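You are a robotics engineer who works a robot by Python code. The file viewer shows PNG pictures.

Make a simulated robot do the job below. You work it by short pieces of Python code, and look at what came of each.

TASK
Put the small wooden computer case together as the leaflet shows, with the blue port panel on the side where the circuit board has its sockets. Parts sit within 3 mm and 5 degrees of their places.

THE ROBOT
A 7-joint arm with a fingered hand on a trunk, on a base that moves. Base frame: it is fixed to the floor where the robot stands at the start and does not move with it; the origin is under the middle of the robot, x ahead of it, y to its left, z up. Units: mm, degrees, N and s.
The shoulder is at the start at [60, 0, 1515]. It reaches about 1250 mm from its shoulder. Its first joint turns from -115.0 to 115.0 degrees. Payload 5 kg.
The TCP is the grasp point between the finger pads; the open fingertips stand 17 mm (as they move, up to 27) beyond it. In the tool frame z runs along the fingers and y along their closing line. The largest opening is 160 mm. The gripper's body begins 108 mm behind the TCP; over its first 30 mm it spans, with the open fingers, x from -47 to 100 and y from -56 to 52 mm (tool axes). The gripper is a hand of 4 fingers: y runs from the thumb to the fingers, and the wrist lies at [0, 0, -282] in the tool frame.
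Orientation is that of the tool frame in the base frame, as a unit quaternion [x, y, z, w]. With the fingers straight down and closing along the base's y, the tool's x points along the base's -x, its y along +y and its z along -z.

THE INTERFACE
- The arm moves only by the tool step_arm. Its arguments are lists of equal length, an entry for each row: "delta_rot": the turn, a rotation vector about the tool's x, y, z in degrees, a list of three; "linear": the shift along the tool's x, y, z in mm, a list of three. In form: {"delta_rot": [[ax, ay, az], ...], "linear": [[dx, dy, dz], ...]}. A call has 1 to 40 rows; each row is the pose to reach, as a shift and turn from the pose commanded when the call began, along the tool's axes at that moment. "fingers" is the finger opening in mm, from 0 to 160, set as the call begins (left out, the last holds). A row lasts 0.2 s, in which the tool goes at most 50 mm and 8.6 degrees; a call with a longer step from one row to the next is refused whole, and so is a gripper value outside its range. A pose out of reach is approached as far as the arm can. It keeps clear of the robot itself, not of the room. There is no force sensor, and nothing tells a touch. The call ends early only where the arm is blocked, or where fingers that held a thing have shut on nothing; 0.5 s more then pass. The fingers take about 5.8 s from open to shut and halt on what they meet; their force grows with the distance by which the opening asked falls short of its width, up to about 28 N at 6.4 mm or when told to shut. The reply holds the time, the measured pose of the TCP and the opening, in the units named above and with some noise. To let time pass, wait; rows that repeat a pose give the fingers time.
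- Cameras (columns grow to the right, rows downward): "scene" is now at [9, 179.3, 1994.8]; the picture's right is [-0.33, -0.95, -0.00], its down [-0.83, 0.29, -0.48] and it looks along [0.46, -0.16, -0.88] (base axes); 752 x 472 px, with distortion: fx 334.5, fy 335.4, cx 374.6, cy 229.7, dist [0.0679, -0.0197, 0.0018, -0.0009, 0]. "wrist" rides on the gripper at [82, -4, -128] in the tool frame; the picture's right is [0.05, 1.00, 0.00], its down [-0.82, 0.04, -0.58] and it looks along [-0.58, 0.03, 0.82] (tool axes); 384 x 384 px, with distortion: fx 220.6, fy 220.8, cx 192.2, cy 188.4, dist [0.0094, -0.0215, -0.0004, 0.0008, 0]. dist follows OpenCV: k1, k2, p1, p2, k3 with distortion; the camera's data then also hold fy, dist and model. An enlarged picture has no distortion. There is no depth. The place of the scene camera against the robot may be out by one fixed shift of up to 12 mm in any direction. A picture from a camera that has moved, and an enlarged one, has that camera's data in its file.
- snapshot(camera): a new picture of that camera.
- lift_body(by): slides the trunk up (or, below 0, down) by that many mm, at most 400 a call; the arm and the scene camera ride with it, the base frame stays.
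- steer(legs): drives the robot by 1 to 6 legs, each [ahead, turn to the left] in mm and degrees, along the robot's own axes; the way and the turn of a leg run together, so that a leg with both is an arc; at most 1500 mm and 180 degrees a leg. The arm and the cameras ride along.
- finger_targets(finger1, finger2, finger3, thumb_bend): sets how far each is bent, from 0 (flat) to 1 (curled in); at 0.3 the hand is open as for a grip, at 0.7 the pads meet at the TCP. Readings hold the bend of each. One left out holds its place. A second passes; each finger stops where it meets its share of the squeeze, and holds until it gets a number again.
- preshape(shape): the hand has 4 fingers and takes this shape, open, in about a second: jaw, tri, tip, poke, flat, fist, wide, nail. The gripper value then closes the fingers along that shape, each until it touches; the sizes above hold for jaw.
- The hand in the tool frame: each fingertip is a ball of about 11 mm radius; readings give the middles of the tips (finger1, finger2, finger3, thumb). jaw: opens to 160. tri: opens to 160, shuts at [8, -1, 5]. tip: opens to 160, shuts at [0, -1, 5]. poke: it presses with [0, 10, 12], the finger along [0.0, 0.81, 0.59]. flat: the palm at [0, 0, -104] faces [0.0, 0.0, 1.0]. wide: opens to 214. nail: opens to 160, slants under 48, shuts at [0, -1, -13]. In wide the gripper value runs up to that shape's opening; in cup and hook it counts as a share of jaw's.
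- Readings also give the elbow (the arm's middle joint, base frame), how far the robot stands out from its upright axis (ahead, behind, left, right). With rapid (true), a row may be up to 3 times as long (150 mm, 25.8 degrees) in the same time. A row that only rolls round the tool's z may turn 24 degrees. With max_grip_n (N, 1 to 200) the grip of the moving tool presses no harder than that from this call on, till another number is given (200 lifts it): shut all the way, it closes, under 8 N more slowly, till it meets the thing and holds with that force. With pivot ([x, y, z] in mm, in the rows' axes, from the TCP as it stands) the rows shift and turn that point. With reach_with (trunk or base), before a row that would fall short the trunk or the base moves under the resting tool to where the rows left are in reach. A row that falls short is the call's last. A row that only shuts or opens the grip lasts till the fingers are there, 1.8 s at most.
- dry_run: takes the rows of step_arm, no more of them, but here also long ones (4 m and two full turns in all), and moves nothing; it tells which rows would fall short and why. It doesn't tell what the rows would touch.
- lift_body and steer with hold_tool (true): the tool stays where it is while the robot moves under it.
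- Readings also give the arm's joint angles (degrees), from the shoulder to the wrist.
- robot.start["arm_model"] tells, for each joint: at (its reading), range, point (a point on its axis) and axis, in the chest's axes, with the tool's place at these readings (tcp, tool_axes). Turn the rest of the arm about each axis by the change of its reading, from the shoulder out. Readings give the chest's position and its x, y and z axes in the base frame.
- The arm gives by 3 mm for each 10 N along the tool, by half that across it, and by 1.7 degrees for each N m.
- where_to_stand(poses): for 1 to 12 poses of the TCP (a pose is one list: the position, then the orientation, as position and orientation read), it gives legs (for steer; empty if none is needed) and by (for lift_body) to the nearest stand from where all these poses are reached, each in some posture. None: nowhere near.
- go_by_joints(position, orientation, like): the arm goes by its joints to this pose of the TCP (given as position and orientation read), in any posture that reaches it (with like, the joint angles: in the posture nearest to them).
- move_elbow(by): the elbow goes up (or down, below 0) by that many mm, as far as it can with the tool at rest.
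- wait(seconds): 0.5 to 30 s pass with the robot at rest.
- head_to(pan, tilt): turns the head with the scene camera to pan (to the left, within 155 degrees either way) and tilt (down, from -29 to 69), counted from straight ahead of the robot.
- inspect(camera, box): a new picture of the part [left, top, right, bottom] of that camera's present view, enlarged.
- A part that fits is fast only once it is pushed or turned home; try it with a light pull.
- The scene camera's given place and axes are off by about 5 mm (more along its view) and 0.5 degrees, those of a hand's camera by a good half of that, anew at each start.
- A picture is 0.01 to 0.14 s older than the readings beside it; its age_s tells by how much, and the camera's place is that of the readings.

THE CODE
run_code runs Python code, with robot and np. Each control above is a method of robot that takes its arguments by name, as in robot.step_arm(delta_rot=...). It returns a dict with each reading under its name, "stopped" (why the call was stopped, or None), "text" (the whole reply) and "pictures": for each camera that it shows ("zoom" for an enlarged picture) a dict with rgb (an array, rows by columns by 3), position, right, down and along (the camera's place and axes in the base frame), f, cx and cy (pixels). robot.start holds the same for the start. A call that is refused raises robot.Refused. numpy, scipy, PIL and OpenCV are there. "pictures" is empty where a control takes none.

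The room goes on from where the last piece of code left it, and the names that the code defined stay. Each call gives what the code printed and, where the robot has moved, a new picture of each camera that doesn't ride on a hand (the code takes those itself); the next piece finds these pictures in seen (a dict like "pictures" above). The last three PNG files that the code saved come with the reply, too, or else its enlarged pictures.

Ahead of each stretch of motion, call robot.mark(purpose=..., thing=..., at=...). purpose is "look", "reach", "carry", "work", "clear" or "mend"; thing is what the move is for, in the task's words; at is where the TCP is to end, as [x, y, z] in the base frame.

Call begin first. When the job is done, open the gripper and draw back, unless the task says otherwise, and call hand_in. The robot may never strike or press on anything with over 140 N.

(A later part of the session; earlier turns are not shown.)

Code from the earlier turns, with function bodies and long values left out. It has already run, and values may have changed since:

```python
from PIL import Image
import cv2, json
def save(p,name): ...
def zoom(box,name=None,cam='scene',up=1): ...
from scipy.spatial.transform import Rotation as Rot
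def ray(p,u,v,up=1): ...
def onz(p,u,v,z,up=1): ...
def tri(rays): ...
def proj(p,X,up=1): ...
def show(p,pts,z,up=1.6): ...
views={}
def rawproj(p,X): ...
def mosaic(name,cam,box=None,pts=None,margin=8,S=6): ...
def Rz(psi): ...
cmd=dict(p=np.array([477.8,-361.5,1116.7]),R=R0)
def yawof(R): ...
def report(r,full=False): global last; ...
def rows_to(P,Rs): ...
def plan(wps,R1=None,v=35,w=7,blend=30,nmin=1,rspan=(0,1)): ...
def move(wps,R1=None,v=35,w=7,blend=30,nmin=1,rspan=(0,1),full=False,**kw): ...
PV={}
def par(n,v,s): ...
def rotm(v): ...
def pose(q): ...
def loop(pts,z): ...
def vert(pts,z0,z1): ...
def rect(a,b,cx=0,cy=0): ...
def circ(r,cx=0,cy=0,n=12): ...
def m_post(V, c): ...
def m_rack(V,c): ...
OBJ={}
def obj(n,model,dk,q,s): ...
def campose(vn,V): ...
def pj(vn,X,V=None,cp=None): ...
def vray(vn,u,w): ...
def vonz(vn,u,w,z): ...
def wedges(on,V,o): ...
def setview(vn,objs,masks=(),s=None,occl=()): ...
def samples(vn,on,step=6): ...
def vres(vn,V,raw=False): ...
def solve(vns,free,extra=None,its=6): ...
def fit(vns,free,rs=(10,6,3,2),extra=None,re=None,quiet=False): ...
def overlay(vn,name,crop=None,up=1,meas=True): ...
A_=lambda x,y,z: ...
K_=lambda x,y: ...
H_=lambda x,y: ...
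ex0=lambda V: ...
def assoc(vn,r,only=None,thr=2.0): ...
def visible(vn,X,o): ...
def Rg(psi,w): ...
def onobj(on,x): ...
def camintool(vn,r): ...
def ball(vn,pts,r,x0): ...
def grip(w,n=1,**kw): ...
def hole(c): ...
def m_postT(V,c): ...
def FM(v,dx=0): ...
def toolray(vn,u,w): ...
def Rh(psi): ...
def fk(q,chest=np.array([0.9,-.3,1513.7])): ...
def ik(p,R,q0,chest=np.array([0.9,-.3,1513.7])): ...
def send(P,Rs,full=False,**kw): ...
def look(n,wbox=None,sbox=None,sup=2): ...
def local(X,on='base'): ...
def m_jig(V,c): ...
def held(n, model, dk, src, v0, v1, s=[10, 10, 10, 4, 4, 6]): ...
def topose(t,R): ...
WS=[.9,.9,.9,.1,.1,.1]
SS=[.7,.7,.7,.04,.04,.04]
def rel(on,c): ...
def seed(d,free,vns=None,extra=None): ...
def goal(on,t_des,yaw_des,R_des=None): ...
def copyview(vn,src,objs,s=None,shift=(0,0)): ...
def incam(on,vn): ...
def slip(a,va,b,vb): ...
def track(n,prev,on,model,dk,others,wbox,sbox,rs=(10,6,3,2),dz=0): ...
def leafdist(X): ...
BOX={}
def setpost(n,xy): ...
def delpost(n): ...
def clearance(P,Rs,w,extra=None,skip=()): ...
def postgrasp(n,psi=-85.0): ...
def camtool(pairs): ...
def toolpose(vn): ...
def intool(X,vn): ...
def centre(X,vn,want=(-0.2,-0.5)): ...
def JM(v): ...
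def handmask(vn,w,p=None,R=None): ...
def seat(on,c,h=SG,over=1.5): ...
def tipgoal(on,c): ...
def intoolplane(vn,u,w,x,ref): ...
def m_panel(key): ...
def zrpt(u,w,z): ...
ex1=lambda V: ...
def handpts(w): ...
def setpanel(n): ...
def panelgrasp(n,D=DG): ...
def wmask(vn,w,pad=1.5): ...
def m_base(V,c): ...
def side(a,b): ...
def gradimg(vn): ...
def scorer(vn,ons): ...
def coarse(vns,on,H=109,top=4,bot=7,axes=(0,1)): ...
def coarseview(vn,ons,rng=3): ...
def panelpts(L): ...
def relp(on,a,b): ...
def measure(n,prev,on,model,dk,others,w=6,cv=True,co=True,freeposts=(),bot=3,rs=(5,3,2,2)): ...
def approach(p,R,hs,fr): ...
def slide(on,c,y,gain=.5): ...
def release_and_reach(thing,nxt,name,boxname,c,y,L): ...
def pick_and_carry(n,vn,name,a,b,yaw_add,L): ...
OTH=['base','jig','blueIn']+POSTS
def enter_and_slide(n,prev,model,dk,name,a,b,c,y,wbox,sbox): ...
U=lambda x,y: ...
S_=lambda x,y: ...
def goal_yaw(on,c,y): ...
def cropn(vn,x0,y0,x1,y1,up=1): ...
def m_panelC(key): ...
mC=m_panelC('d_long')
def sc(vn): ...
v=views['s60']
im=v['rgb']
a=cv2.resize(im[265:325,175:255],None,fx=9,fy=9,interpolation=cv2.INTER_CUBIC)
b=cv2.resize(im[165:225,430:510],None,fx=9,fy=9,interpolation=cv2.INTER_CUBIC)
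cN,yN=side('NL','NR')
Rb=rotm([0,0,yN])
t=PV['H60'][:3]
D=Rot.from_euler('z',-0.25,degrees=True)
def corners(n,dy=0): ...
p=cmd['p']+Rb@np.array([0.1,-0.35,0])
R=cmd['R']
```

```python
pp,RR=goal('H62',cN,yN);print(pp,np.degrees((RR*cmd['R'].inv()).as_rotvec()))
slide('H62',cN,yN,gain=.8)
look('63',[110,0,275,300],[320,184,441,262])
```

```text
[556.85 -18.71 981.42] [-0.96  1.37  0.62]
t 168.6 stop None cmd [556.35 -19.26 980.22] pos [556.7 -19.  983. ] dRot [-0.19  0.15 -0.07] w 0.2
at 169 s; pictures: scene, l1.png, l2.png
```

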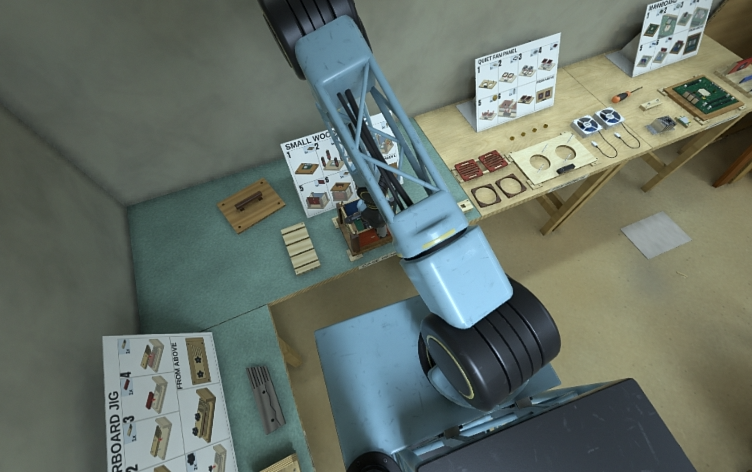

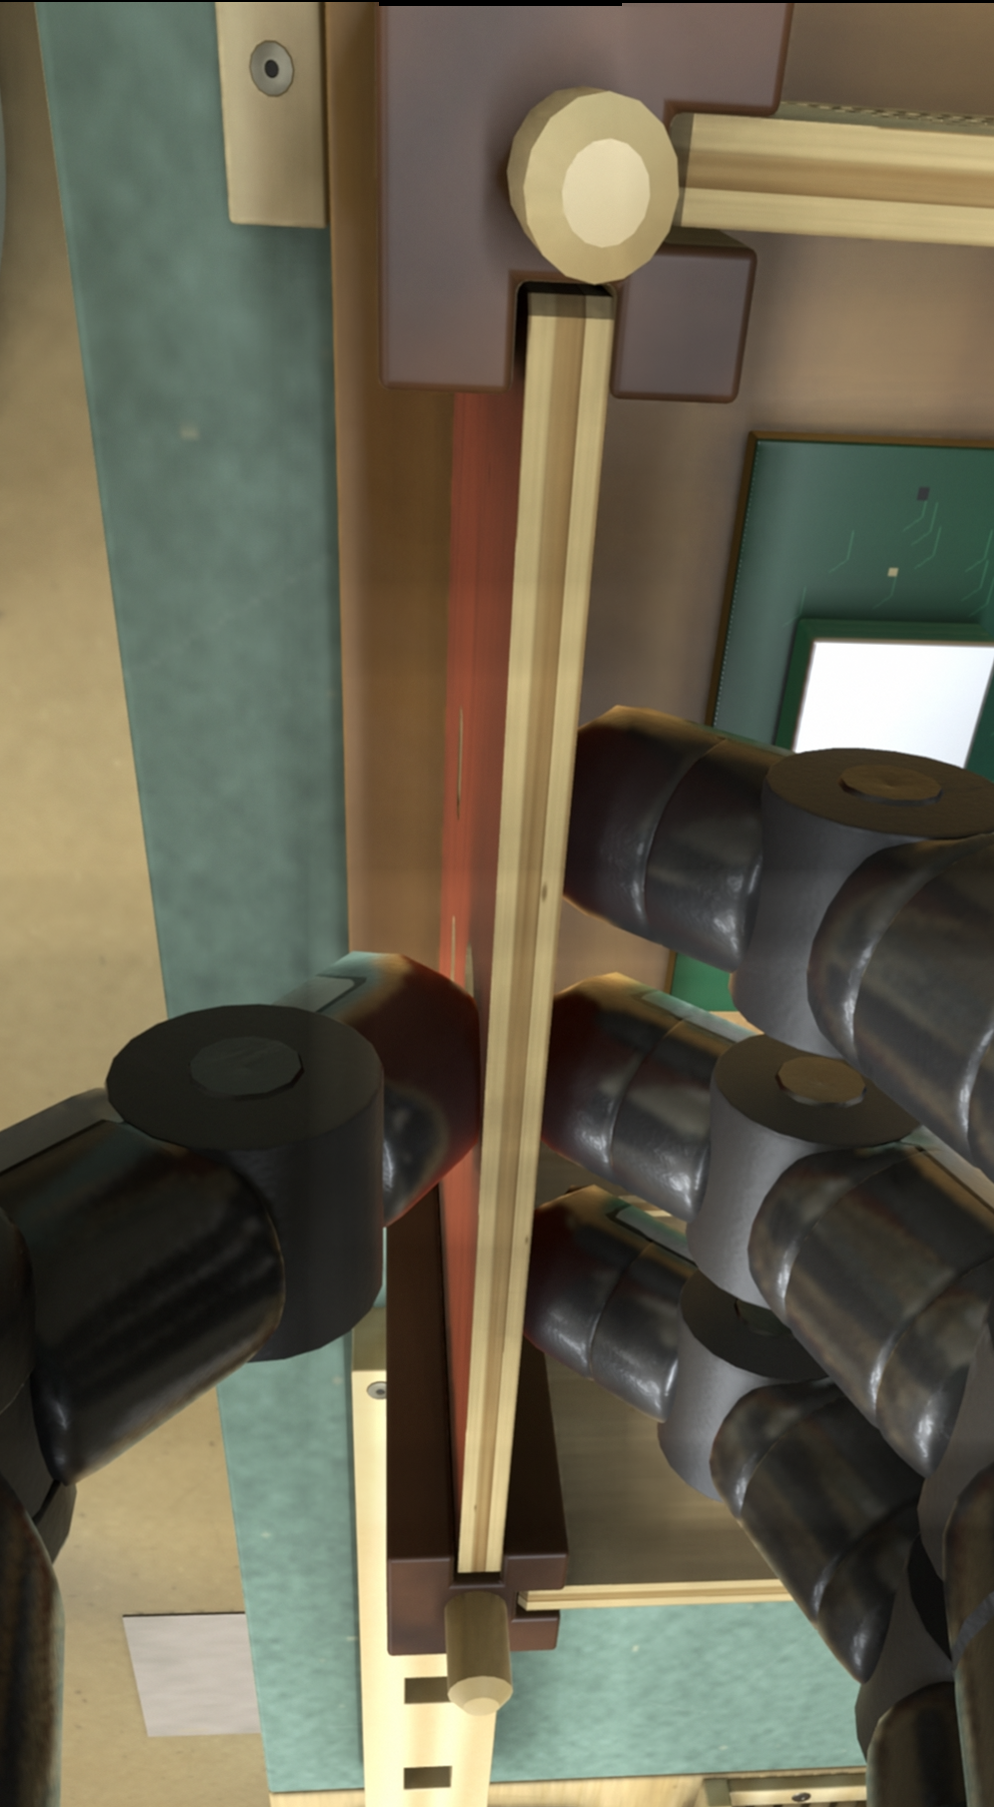

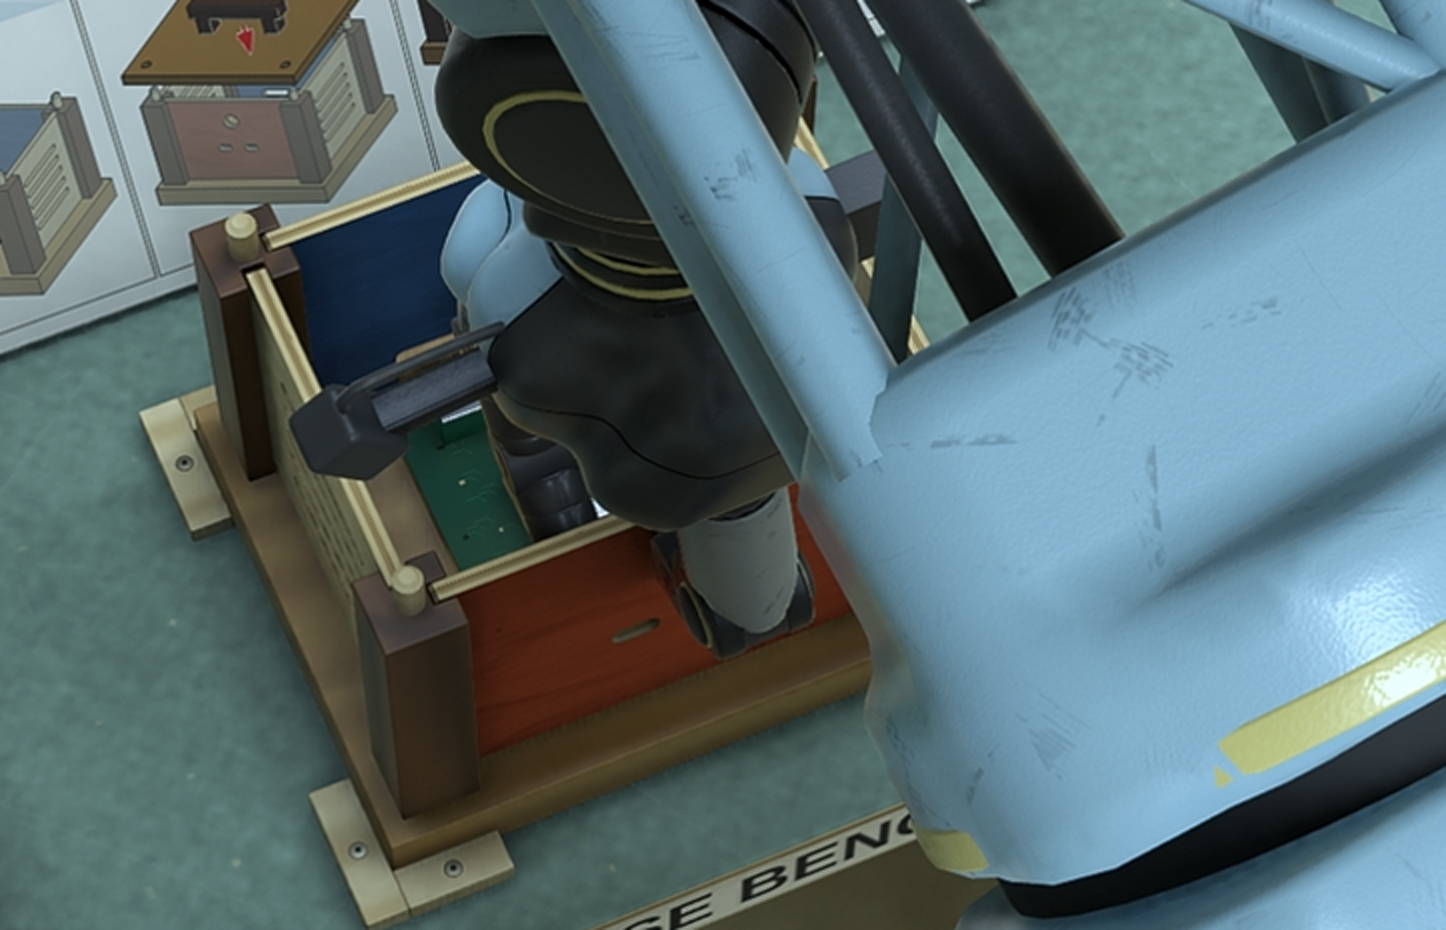

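```python
measure('63','62','H62',mC,OBJ['H59'][1],OTH,co=False);relp('H63','NL','NR');print(PV['H63'])
v=mosaic('sL','scene',box=[208,170,294,242]);Image.fromarray(cv2.resize(v['rgb'],None,fx=3,fy=3,interpolation=cv2.INTER_CUBIC)).save('l2.png')
print(SS,WS,last['joints'] if 'joints' in last else last.keys())
```

```text
{'w63': (625, 0.48)}
H63 [555.16 -20.86 883.21  -0.02   0.02   4.96] +- [0.08 0.28 0.2  0.13 0.04 0.03]
v_w63 [ 0.23 -1.16 -0.49  0.11  0.15  0.04] +- [0.03 0.03 0.04 0.01 0.01 0.01]
v_s63 [-0.34  0.12  0.19 -0.01 -0.01  0.01] +- [0.49 0.49 0.5  0.02 0.02 0.03]
{'w63': (756, 0.44), 's63': (466, 0.24)}
slip in hand [-0.29  0.15  0.49] [-0.05  0.22 -0.2 ]
H63 corner NL [0.21 0.23 0.67] corner NR [0.31 0.23 0.72] top mid [  0.3    0.26 109.69] post gap 170.27
[555.16 -20.86 883.21  -0.02   0.02   4.96]
[0.7, 0.7, 0.7, 0.04, 0.04, 0.04] [0.9, 0.9, 0.9, 0.1, 0.1, 0.1] dict_keys(['stopped', 'text', 'clock', 'position', 'orientation', 'gripper_width', 'shape', 'bend', 'fingertips', 'joint angles', 'elbow', "joints allow a turn about the tool's z of", 'trunk travel left (down, up)', 'robot x, y, heading', 'stands out', 'chest position', 'chest axes', 'head pan, tilt', 'pictures'])
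at 169 s; pictures: l2.png
```

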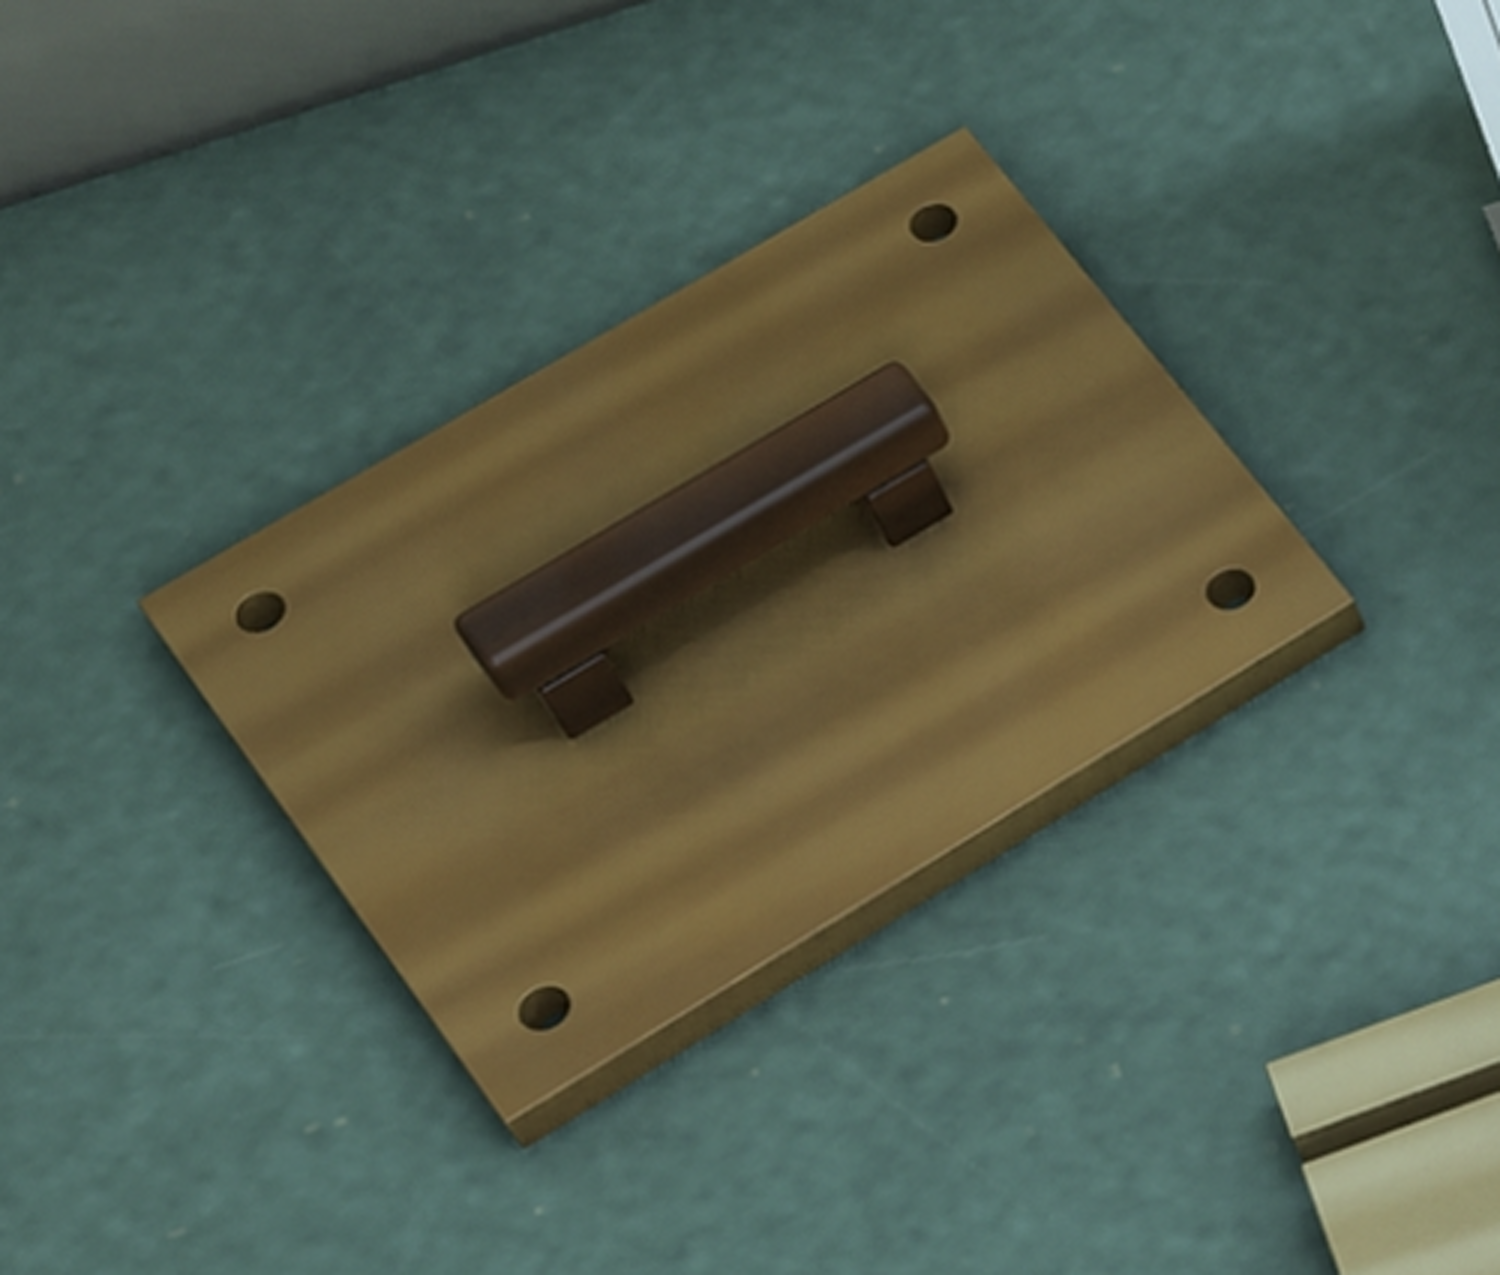

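```python
def mLid(V,c):
    a,b,T,r,hx,hy=V['dLid'];E=[loop(rect(a,b),T),loop(rect(a,b),0),vert(rect(a,b),0,T)]
    for x,y in rect(hx,hy): E.append(loop(circ(r,x,y),T))
    return np.concatenate(E),[(-a,a,-b,b,0,T),(-11,11,-57,57,T,T+46)]
par('dLid',[85,105,12,5.5,65,85],[2,2,2,1,.1,.1])
obj('lid',mLid,'dLid',[876,397,861,0,0,20],[30,30,3,.1,.1,10])
setview('sL',['lid'],s=SS)
px=lambda u,w:((u+.5)/3-.5,(w+.5)/3-.5)
seed({'sL':[('lid',[85,105,12],px(139,603)),('lid',[85,-105,12],px(965,127)),('lid',[-85,-105,12],px(1354,598)),('lid',[-85,105,12],px(509,1123)),('lid',[65,85,12],px(261,611)),('lid',[65,-85,12],px(934,222)),('lid',[-65,-85,12],px(1231,588)),('lid',[-65,85,12],px(544,1007))]},['lid'])
fit(['sL'],['lid','dLid'],(4,3,2,2))
overlay('sL','l2.png',None,3)
# handle features in the lid's frame
t,R=pose(PV['lid'])
def lray(vn,u,w,on='lid'):
    t,R=pose(PV[on]);o,d=vray(vn,u,w);return (o-t)@R,d@R
T=PV['dLid'][2]
for n,q in dict(f1a=(573,739),f1b=(634,703),f2a=(896,547),f2b=(954,512)).items():
    o,d=lray('sL',*px(*q));print(n,o+d*(T-o[2])/d[2])
for n,q in dict(f1top=(543,690),f2top=(925,462),barbot=(750,555),barhi=(710,540),barfar=(680,484),endL=(470,650),endR=(925,392)).items():
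    o,d=lray('sL',*px(*q));print(n,[np.round(o+d*(x-o[0])/d[0],1) for x in(-10,-8,0,8,10)])
```

```text
sL [-0.57 -0.55 -0.08 -0.47  0.55  0.32 -0.53 -0.12  0.19  0.42 -0.25  0.3  -0.07  0.03  0.75  0.02]
lid [873.11 394.86 861.33  -0.03  -0.02  20.18] +- [1.01 0.26 1.39 0.08 0.08 0.05]
dLid [ 84.99 104.8   11.66   5.41  65.01  85.  ] +- [0.2  0.17 0.45 0.06 0.08 0.09]
{'sL': (239, 0.09)}
f1a [-8.2  47.36 11.66]
f1b [-8.28 32.44 11.66]
f2a [ -8.33 -33.03  11.66]
f2b [ -8.23 -47.86  11.66]
f1top [array([-10. ,  47.3,  33.7]), array([-8. , 47.1, 31.2]), array([-0. , 46.7, 21. ]), array([ 8. , 46.3, 10.8]), array([10. , 46.2,  8.3])]
f2top [array([-10. , -46.8,  34.2]), array([ -8. , -47.1,  31.7]), array([  0. , -48.4,  21.5]), array([  8. , -49.7,  11.3]), array([ 10. , -50.1,   8.8])]
barbot [array([-10. ,  -4.4,  37.3]), array([-8. , -4.6, 34.8]), array([ 0. , -5.5, 24.7]), array([ 8. , -6.4, 14.5]), array([10. , -6.7, 12. ])]
barhi [array([-10. ,   1.4,  48.6]), array([-8. ,  1.2, 46.1]), array([ 0. ,  0.3, 36. ]), array([ 8. , -0.5, 26. ]), array([10. , -0.8, 23.5])]
barfar [array([-10. ,   1.1,  69.6]), array([-8. ,  0.8, 67.1]), array([ 0. , -0. , 57.3]), array([ 8. , -0.9, 47.4]), array([10. , -1.1, 45. ])]
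endL [array([-10. ,  55.4,  57.5]), array([-8. , 55.3, 55. ]), array([ 0. , 55. , 45.1]), array([ 8. , 54.6, 35.1]), array([10. , 54.5, 32.6])]
endR [array([-10. , -53.5,  54.8]), array([ -8. , -53.9,  52.3]), array([ -0. , -55.2,  42.3]), array([  8. , -56.6,  32.3]), array([ 10. , -57. ,  29.8])]
at 169 s; pictures: l2.png
```

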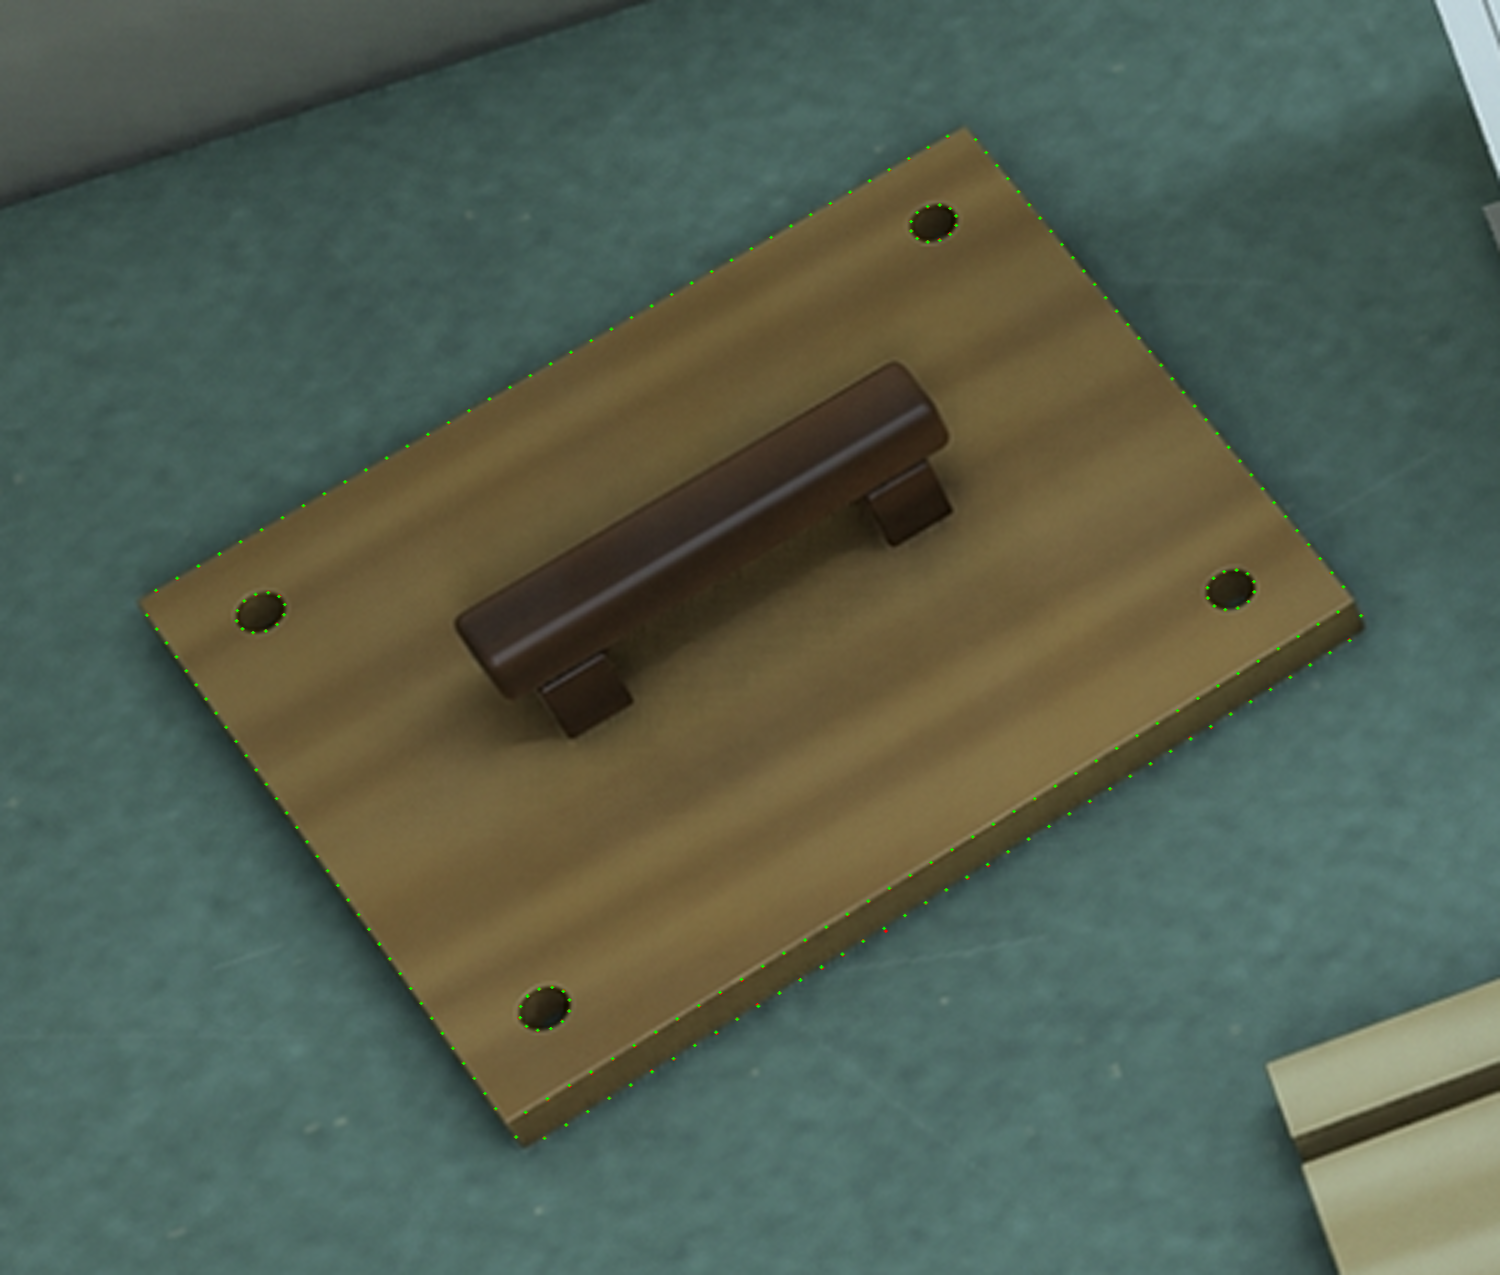

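```python
obj('redIn',mC,OBJ['H59'][1],PV['H63'],[.5,.5,.5,.3,.3,.3]);OTH2=OTH+['redIn']
print(BOX)
tb,RB=pose(PV['base'])
bl=lambda x,y,z: np.r_[(tb+rotm([0,0,PV['base'][5]])@[x,y,0])[:2],z]
psiL=PV['lid'][5]-90
RL=Rg(psiL,16);gL=onobj('lid',[0,0,40.0])-RL.apply([0,-1,5])
print(gL,psiL,last['joint angles'],last['elbow'])
wp=[cmd['p']+[0,0,75],bl(60,290,1055),gL+[0,0,75]]
P,Rs=plan(wp,RL,v=46,blend=90,rspan=(.08,1))
print(len(P),clearance(P,Rs,45));print(robot.dry_run(**rows_to(P+[gL],Rs+[RL]))['text'])
print(np.round(P))
```

```text
{'FL': (array([677.29,  74.63, 937.5 ]), array([13, 13, 55]), 4.9), 'FLd': (array([ 677.29,   74.63, 1000.5 ]), array([4.5, 4.5, 9. ]), 4.9), 'NL': (array([547.52,  63.54, 937.5 ]), array([13, 13, 55]), 4.9), 'NLd': (array([ 547.52,   63.54, 1000.5 ]), array([4.5, 4.5, 9. ]), 4.9), 'NR': (array([ 562.11, -105.82,  937.5 ]), array([13, 13, 55]), 4.9), 'NRd': (array([ 562.11, -105.82, 1000.5 ]), array([4.5, 4.5, 9. ]), 4.9), 'FR': (array([691.75, -94.65, 937.5 ]), array([13, 13, 55]), 4.9), 'FRd': (array([ 691.75,  -94.65, 1000.5 ]), array([4.5, 4.5, 9. ]), 4.9), 'blueIn': (array([684.55,  -9.86, 937.04]), array([ 3. , 78.5, 54.5]), np.float64(4.791757872927633)), 'v1In': (array([ 626.96, -100.41,  937.  ]), array([ 3. , 58.5, 54.5]), np.float64(-85.1848619025132)), 'v2In': (array([612.23,  69.15, 937.  ]), array([ 3. , 58.5, 54.5]), np.float64(-85.0229709764771))}
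[873.79 395.14 906.38] -69.82431809970556 [-14.2, 61.9, -15.0, 122.8, -48.5, -12.2, 50.9] [511.1, 103.7, 1717.2]
16 {'NL': (35.3, 0), 'NLd': (26.1, 4), 'NR': (37.6, 0), 'v2In': (38.5, 0)}
every row is in reach
fingertips at the last pose, as now bent (base frame): [[874.0, 426.0, 900.0], [884.0, 398.0, 900.0], [895.0, 369.0, 900.0], [862.0, 389.0, 901.0]]
[[ 556.  -19.  992.]
 [ 556.  -19. 1025.]
 [ 565.    8. 1054.]
 [ 579.   50. 1055.]
 [ 593.   92. 1055.]
 [ 607.  134. 1055.]
 [ 621.  177. 1055.]
 [ 637.  219. 1054.]
 [ 659.  257. 1050.]
 [ 688.  289. 1043.]
 [ 723.  315. 1032.]
 [ 761.  335. 1019.]
 [ 798.  355. 1007.]
 [ 836.  375.  994.]
 [ 864.  390.  985.]
 [ 874.  395.  981.]]
at 169 s; pictures: scene
```

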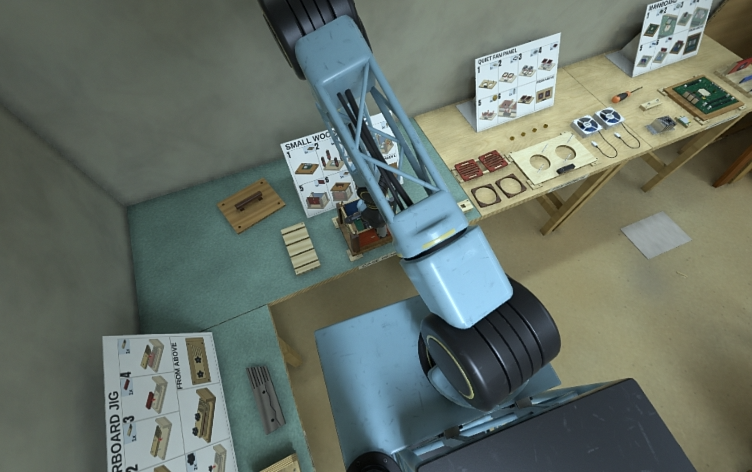

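```python
robot.mark(purpose='clear',thing='red front panel',at=(cmd['p']+[0,0,75]).tolist())
grip(20)
robot.mark(purpose='reach',thing='lid',at=gL.tolist())
wp=[cmd['p']+[0,0,80],bl(75,270,1050),gL+[-8,-4,95],gL+[0,0,45]]
P,Rs=plan(wp,RL,v=44,blend=90,rspan=(.08,.95))
print(len(P),clearance(P,Rs,42))
send(P,Rs,full=True,fingers=40)
look('64',[0,0,384,330],[208,170,294,242])
```

```text
t 170.0 stop None cmd [556.35 -19.26 980.22] pos [557.4 -18.8 980.8] dRot [-0.44  0.22 -0.08] w 19.9
 tips [[29.6, 20.0, 6.1], [-0.6, 19.3, 6.3], [-29.5, 20.6, 6.4], [-0.1, -22.5, 3.6]] bend [0.65, 0.65, 0.65, 0.65] 
 J [-14.4, 62.3, -15.1, 122.7, -48.3, -12.4, 50.8] elbow [508.2, 103.2, 1710.6] chest [0.6, -0.3, 1516.8]
17 {'NL': (34.6, 0), 'NLd': (28.7, 4), 'NR': (36.9, 0), 'v2In': (38.5, 0)}
t 173.9 stop None cmd [873.79 395.14 951.38] pos [874.8 392.9 950.4] dRot [-0.15  0.29 -0.13] w 38.8
 tips [[29.7, 29.6, 6.6], [0.1, 31.1, 5.6], [-29.6, 31.1, 6.2], [-0.5, -32.1, 4.6]] bend [0.6, 0.6, 0.6, 0.6] 
 J [-16.5, 92.0, 29.9, 37.6, -38.0, 53.7, 18.6] elbow [532.1, 164.2, 1459.4] chest [1.5, -0.1, 1515.9]
at 174 s; pictures: scene, l2.png
```

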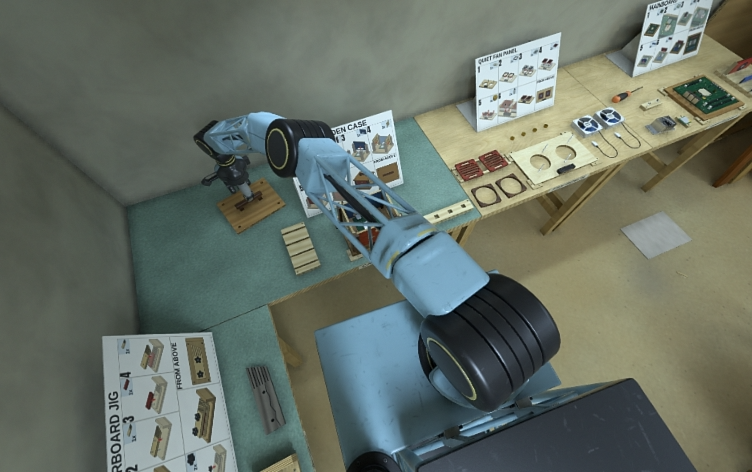

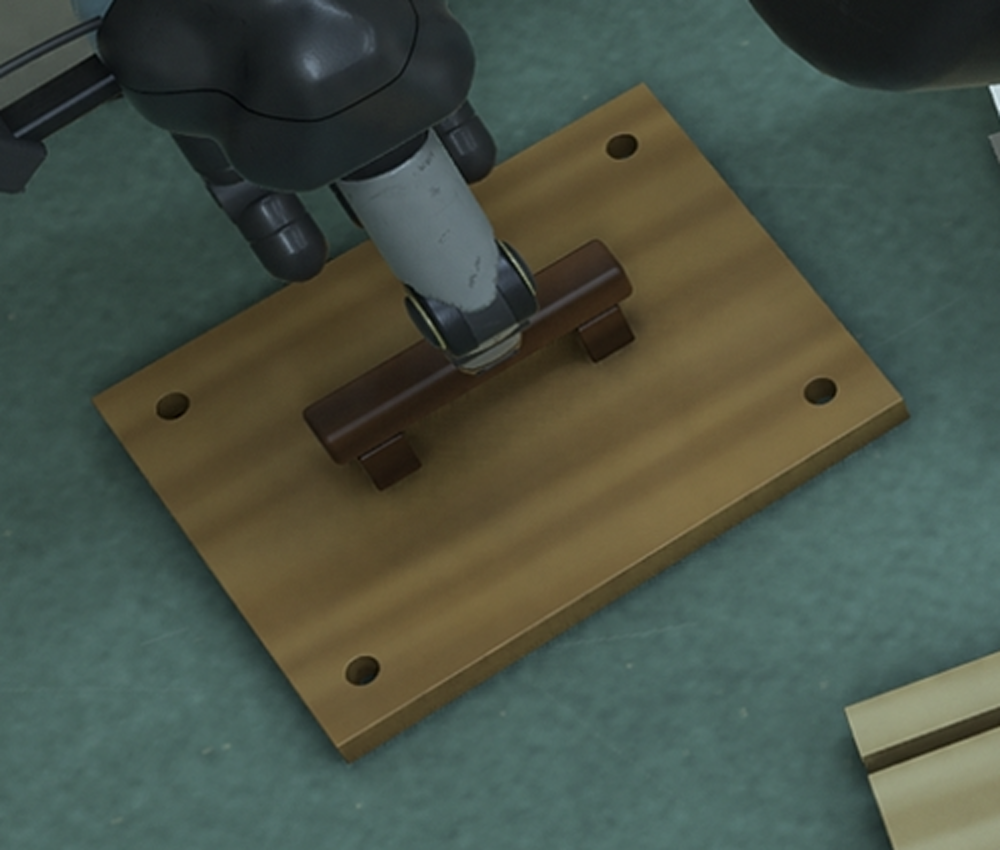

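```python
setview('w64',['lid'],s=[1.5,1.5,1.5,.2,.2,.2]);wmask('w64',40)
coarseview('w64',['lid'],rng=4);print(PV['v_w64'])
fit(['w64'],['v_w64'],(10,6,3))
fit(['w64','sL'],['v_w64','v_sL','lid','dLid'],(4,3,2,2))
overlay('w64','l1.png',None,.6)
```

```text
[0. 0. 1. 0. 0. 0.]
v_w64 [-1.49  0.3   0.43 -0.07 -0.47 -0.07] +- [0.39 0.15 0.06 0.04 0.1  0.01]
{'w64': (144, 0.96)}
v_w64 [-0.45  0.47  0.24 -0.03 -0.31 -0.06] +- [1.03 0.95 1.03 0.09 0.13 0.06]
v_sL [ 0.24  0.05 -0.02  0.01  0.    0.  ] +- [0.66 0.65 0.66 0.04 0.03 0.04]
lid [873.57 395.17 860.71   0.     0.02  20.19] +- [1.06 0.96 1.15 0.07 0.07 0.06]
dLid [ 84.84 104.84  11.92   5.54  65.05  85.02] +- [0.1  0.14 0.42 0.01 0.07 0.08]
{'w64': (154, 0.61), 'sL': (240, 0.11)}
at 174 s; pictures: l1.png
```

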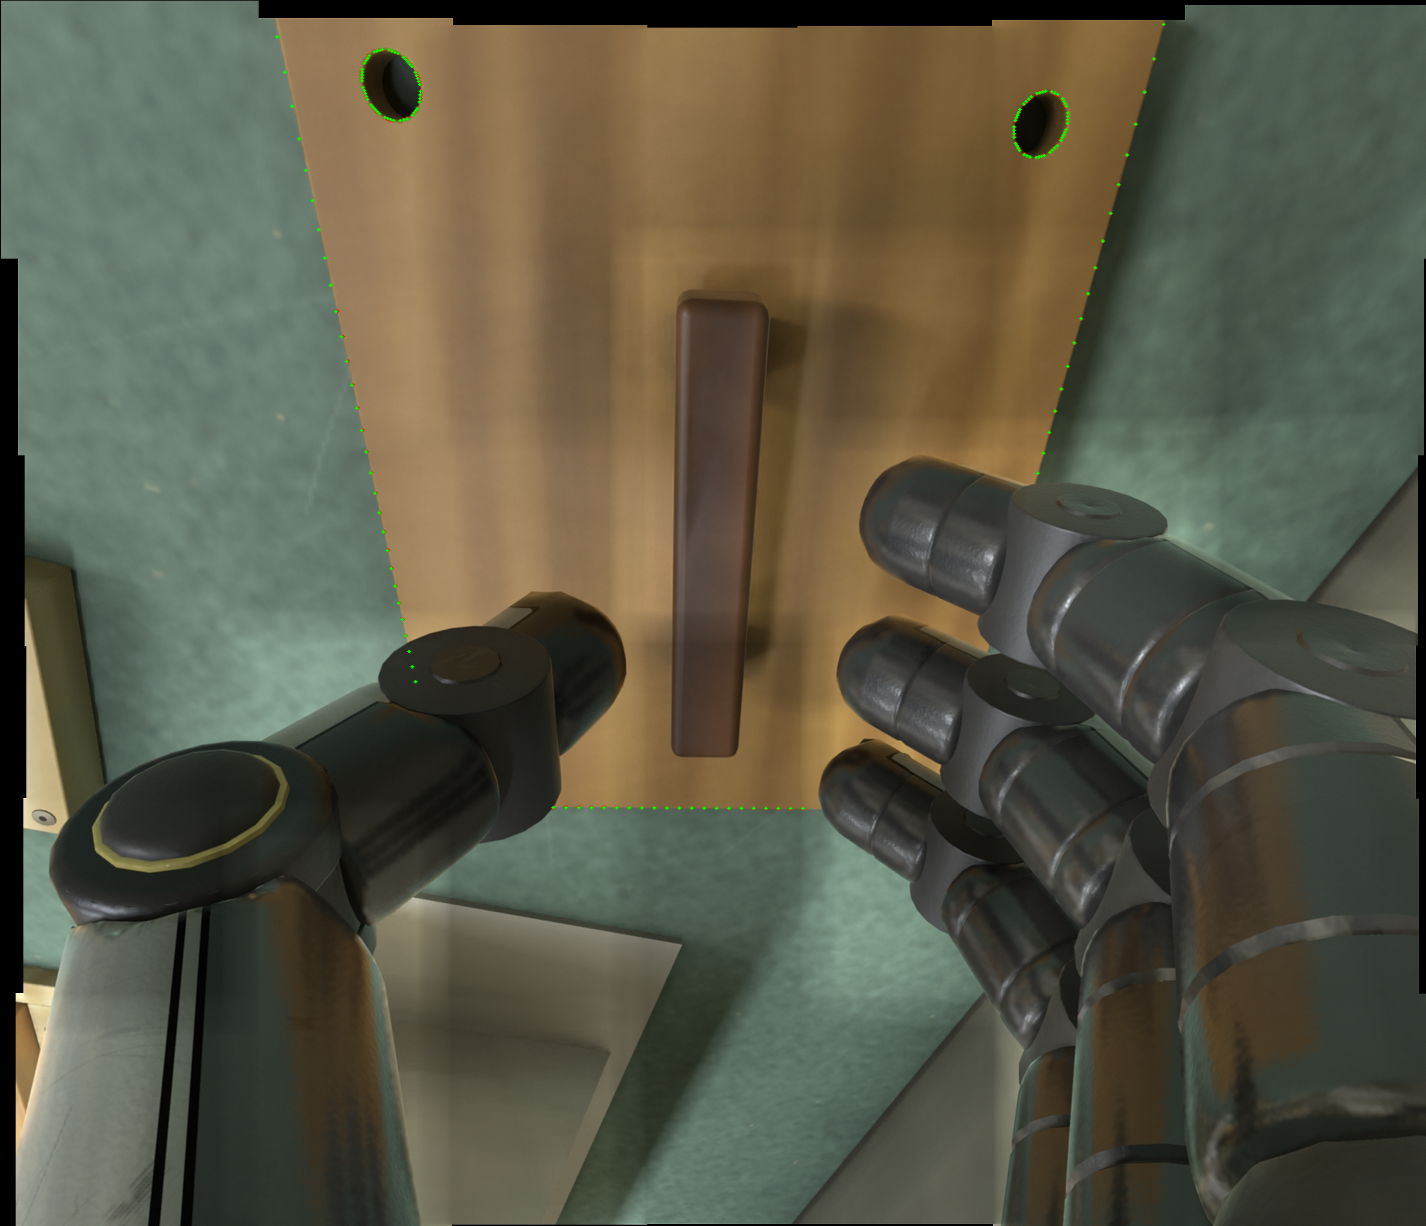

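```python
q6=lambda u,w:((u+.5)/.6-.5,(w+.5)/.6-.5)
for n,q in dict(l1=(675,320),l2=(672,745),r1=(770,320),r2=(739,745),far=(705,757),near=(722,291),neartop=(722,300)).items():
    o,d=lray('w64',*q6(*q));print(n,[np.round(o+d*(z-o[2])/d[2],1) for z in(35,40,45,48)])
for n,q in dict(f1top=(543,690),barbot=(750,555),barhi=(710,540),barfar=(680,484)).items():
    o,d=lray('sL',*px(*q));print(n,[np.round(o+d*(x-o[0])/d[0],1) for x in(-8,-7,0,7,8)])
```

```text
l1 [array([-9.2, 49.4, 35. ]), array([-9.2, 50.3, 40. ]), array([-9.2, 51.1, 45. ]), array([-9.2, 51.6, 48. ])]
l2 [array([ -8.9, -59.7,  35. ]), array([ -8.8, -55.8,  40. ]), array([ -8.8, -51.8,  45. ]), array([ -8.8, -49.4,  48. ])]
r1 [array([10. , 50.2, 35. ]), array([ 9.4, 51. , 40. ]), array([ 8.9, 51.8, 45. ]), array([ 8.6, 52.3, 48. ])]
r2 [array([ 10.1, -59.5,  35. ]), array([  9.5, -55.5,  40. ]), array([  9. , -51.6,  45. ]), array([  8.7, -49.2,  48. ])]
far [array([  0.6, -64. ,  35. ]), array([  0.3, -59.9,  40. ]), array([  0.1, -55.8,  45. ]), array([ -0.1, -53.4,  48. ])]
near [array([-0., 55., 35.]), array([-0.3, 55.7, 40. ]), array([-0.5, 56.4, 45. ]), array([-0.7, 56.8, 48. ])]
neartop [array([ 0.1, 53.4, 35. ]), array([-0.2, 54.2, 40. ]), array([-0.4, 54.9, 45. ]), array([-0.6, 55.3, 48. ])]
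f1top [array([-8. , 47.2, 31.4]), array([-7. , 47.1, 30.1]), array([ 0. , 46.7, 21.2]), array([ 7. , 46.3, 12.3]), array([ 8. , 46.3, 11. ])]
barbot [array([-8. , -4.6, 35.1]), array([-7. , -4.7, 33.8]), array([ 0. , -5.5, 24.9]), array([ 7. , -6.3, 16.1]), array([ 8. , -6.4, 14.8])]
barhi [array([-8. ,  1.2, 46.3]), array([-7. ,  1.1, 45.1]), array([ 0. ,  0.3, 36.3]), array([ 7. , -0.4, 27.5]), array([ 8. , -0.5, 26.3])]
barfar [array([-8. ,  0.9, 67.4]), array([-7. ,  0.8, 66.1]), array([-0. ,  0. , 57.5]), array([ 7. , -0.7, 48.9]), array([ 8. , -0.8, 47.7])]
at 174 s; pictures: none, as the robot has not moved
```

```python
RL=Rg(PV['lid'][5]-90,18);gL=onobj('lid',[0,0,40.0])-RL.apply([0,-1,5])+[0,1.0,0]
robot.mark(purpose='reach',thing='lid',at=gL.tolist())
move([gL],RL,v=18,nmin=4,fingers=32)
grip(0,max_grip_n=16)
look('65',[0,0,384,260],[208,170,294,242])
Image.fromarray(cv2.resize(views['w65']['rgb'],None,fx=.6,fy=.6,interpolation=cv2.INTER_AREA)).save('l1.png')
```

```text
t 175.2 stop None cmd [874.3  396.43 905.75] pos [875.3 395.6 904.9] dRot [-0.16  0.06 -0.15] w 32.7
t 177.0 stop None cmd [874.3  396.43 905.75] pos [873.4 395.  903.3] dRot [-0.    0.09 -0.15] w 14.5
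 tips [[30.7, 15.0, 6.3], [-0.5, 15.1, 5.3], [-29.9, 15.2, 5.3], [-0.5, -20.7, 4.0]] bend [0.68, 0.68, 0.68, 0.65] 
 J [-18.5, 98.1, 30.0, 29.4, -37.1, 54.4, 16.1] elbow [518.0, 177.0, 1410.4] chest [1.6, 0.0, 1515.8]
at 177 s; pictures: scene, l2.png, l1.png
```

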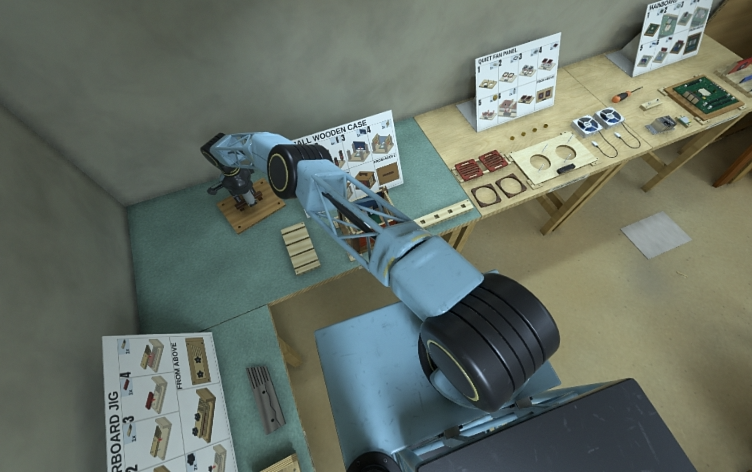

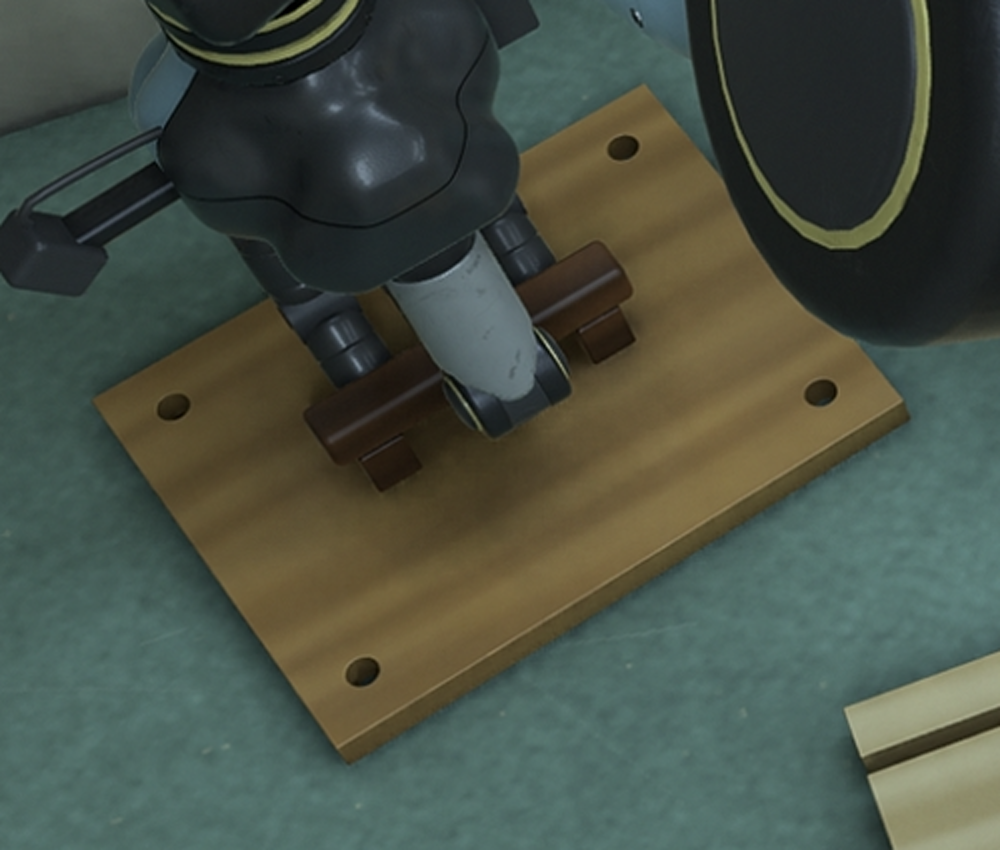

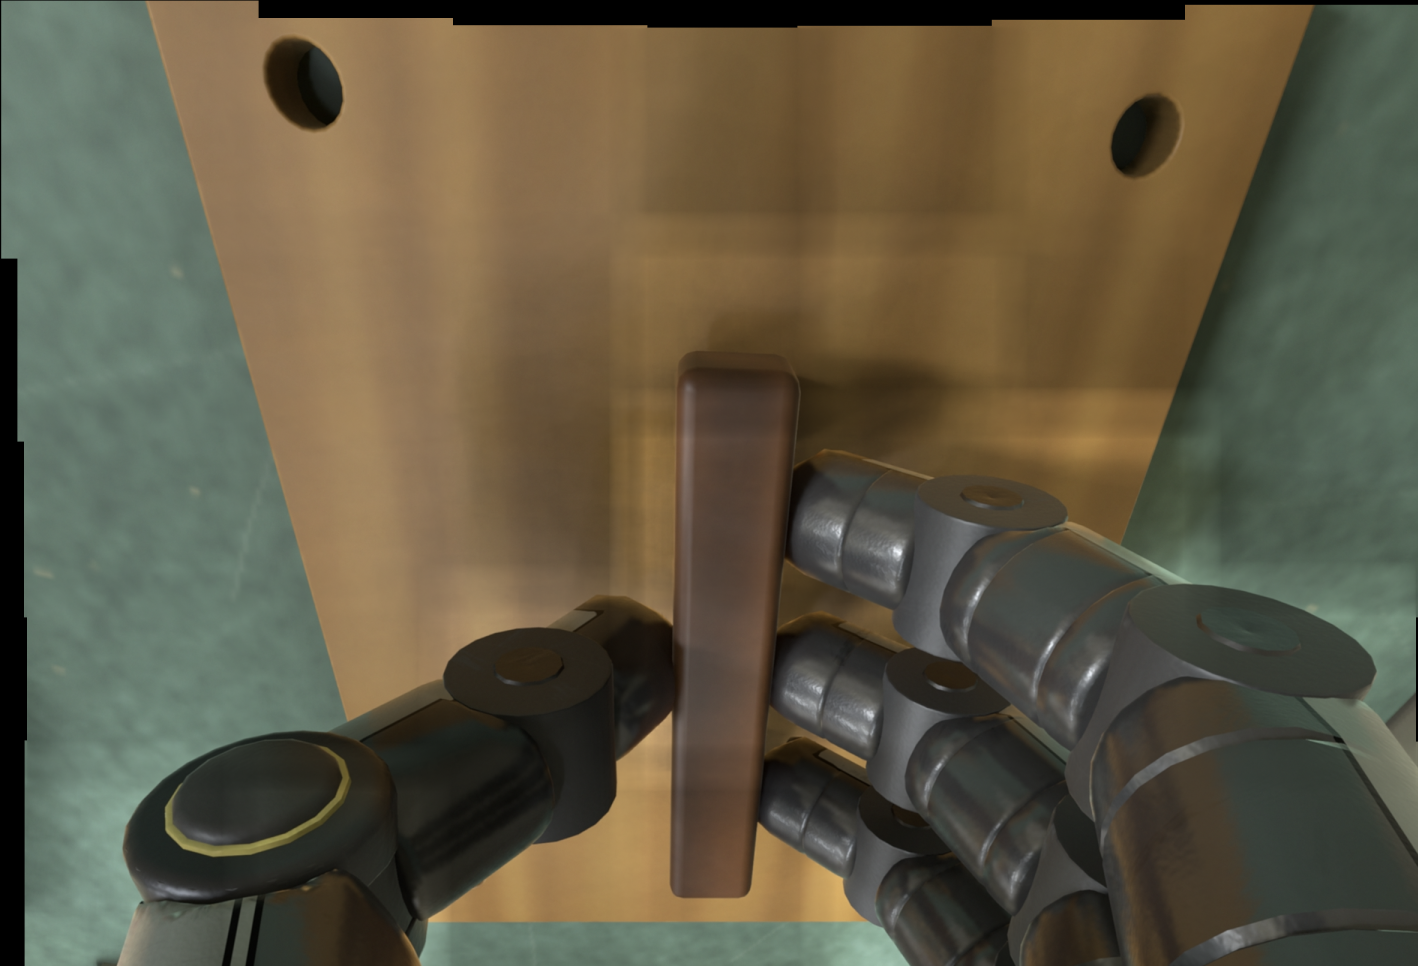

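```python
setview('w65',['lid'],s=[1.5,1.5,1.5,.2,.2,.2]);wmask('w65',18,pad=4)
coarseview('w65',['lid'],rng=4);fit(['w65'],['v_w65'],(10,6,3,2))
robot.mark(purpose='carry',thing='lid',at=bl(0,0,1037).tolist())
move([gL+[0,0,40]],v=16,nmin=4,full=True)
look('66',[0,0,384,260],[204,164,294,240])
setview('w66',['H66'],s=[.6,.6,.6,.1,.1,.1]);wmask('w66',18,pad=4);setview('s66',['H66'],s=SS);handmask('s66',18)
held('H66',mLid,'dLid','lid','w65','w66')
fit(['w66'],['H66'],(14,8,4,2));slip('lid','w65','H66','w66')
overlay('w66','l1.png',None,.6);overlay('s66','l2.png',None,2)
```

```text
v_w65 [ 1.61  1.08 -0.77 -0.07 -0.46 -0.03] +- [0.25 0.07 0.03 0.02 0.08 0.01]
{'w65': (159, 0.84)}
t 178.3 stop None cmd [874.3  396.43 945.75] pos [876.  393.4 944.4] dRot [-0.14 -0.1  -0.15] w 14.6
 tips [[30.7, 15.0, 6.3], [-0.5, 15.1, 5.3], [-29.9, 15.2, 5.3], [-0.5, -20.7, 4.0]] bend [0.68, 0.68, 0.68, 0.65] 
 J [-16.2, 93.0, 31.6, 37.0, -40.2, 53.8, 19.1] elbow [531.7, 160.3, 1452.0] chest [1.7, 0.0, 1515.9]
H66 [873.21 394.32 900.5   -0.65   1.37  20.51] +- [0.03 0.02 0.06 0.03 0.12 0.01]
{'w66': (153, 0.77)}
slip in hand [ 0.07 -0.34 -0.48] [-0.59  0.94  0.26]
at 178 s; pictures: scene, l1.png, l2.png
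```

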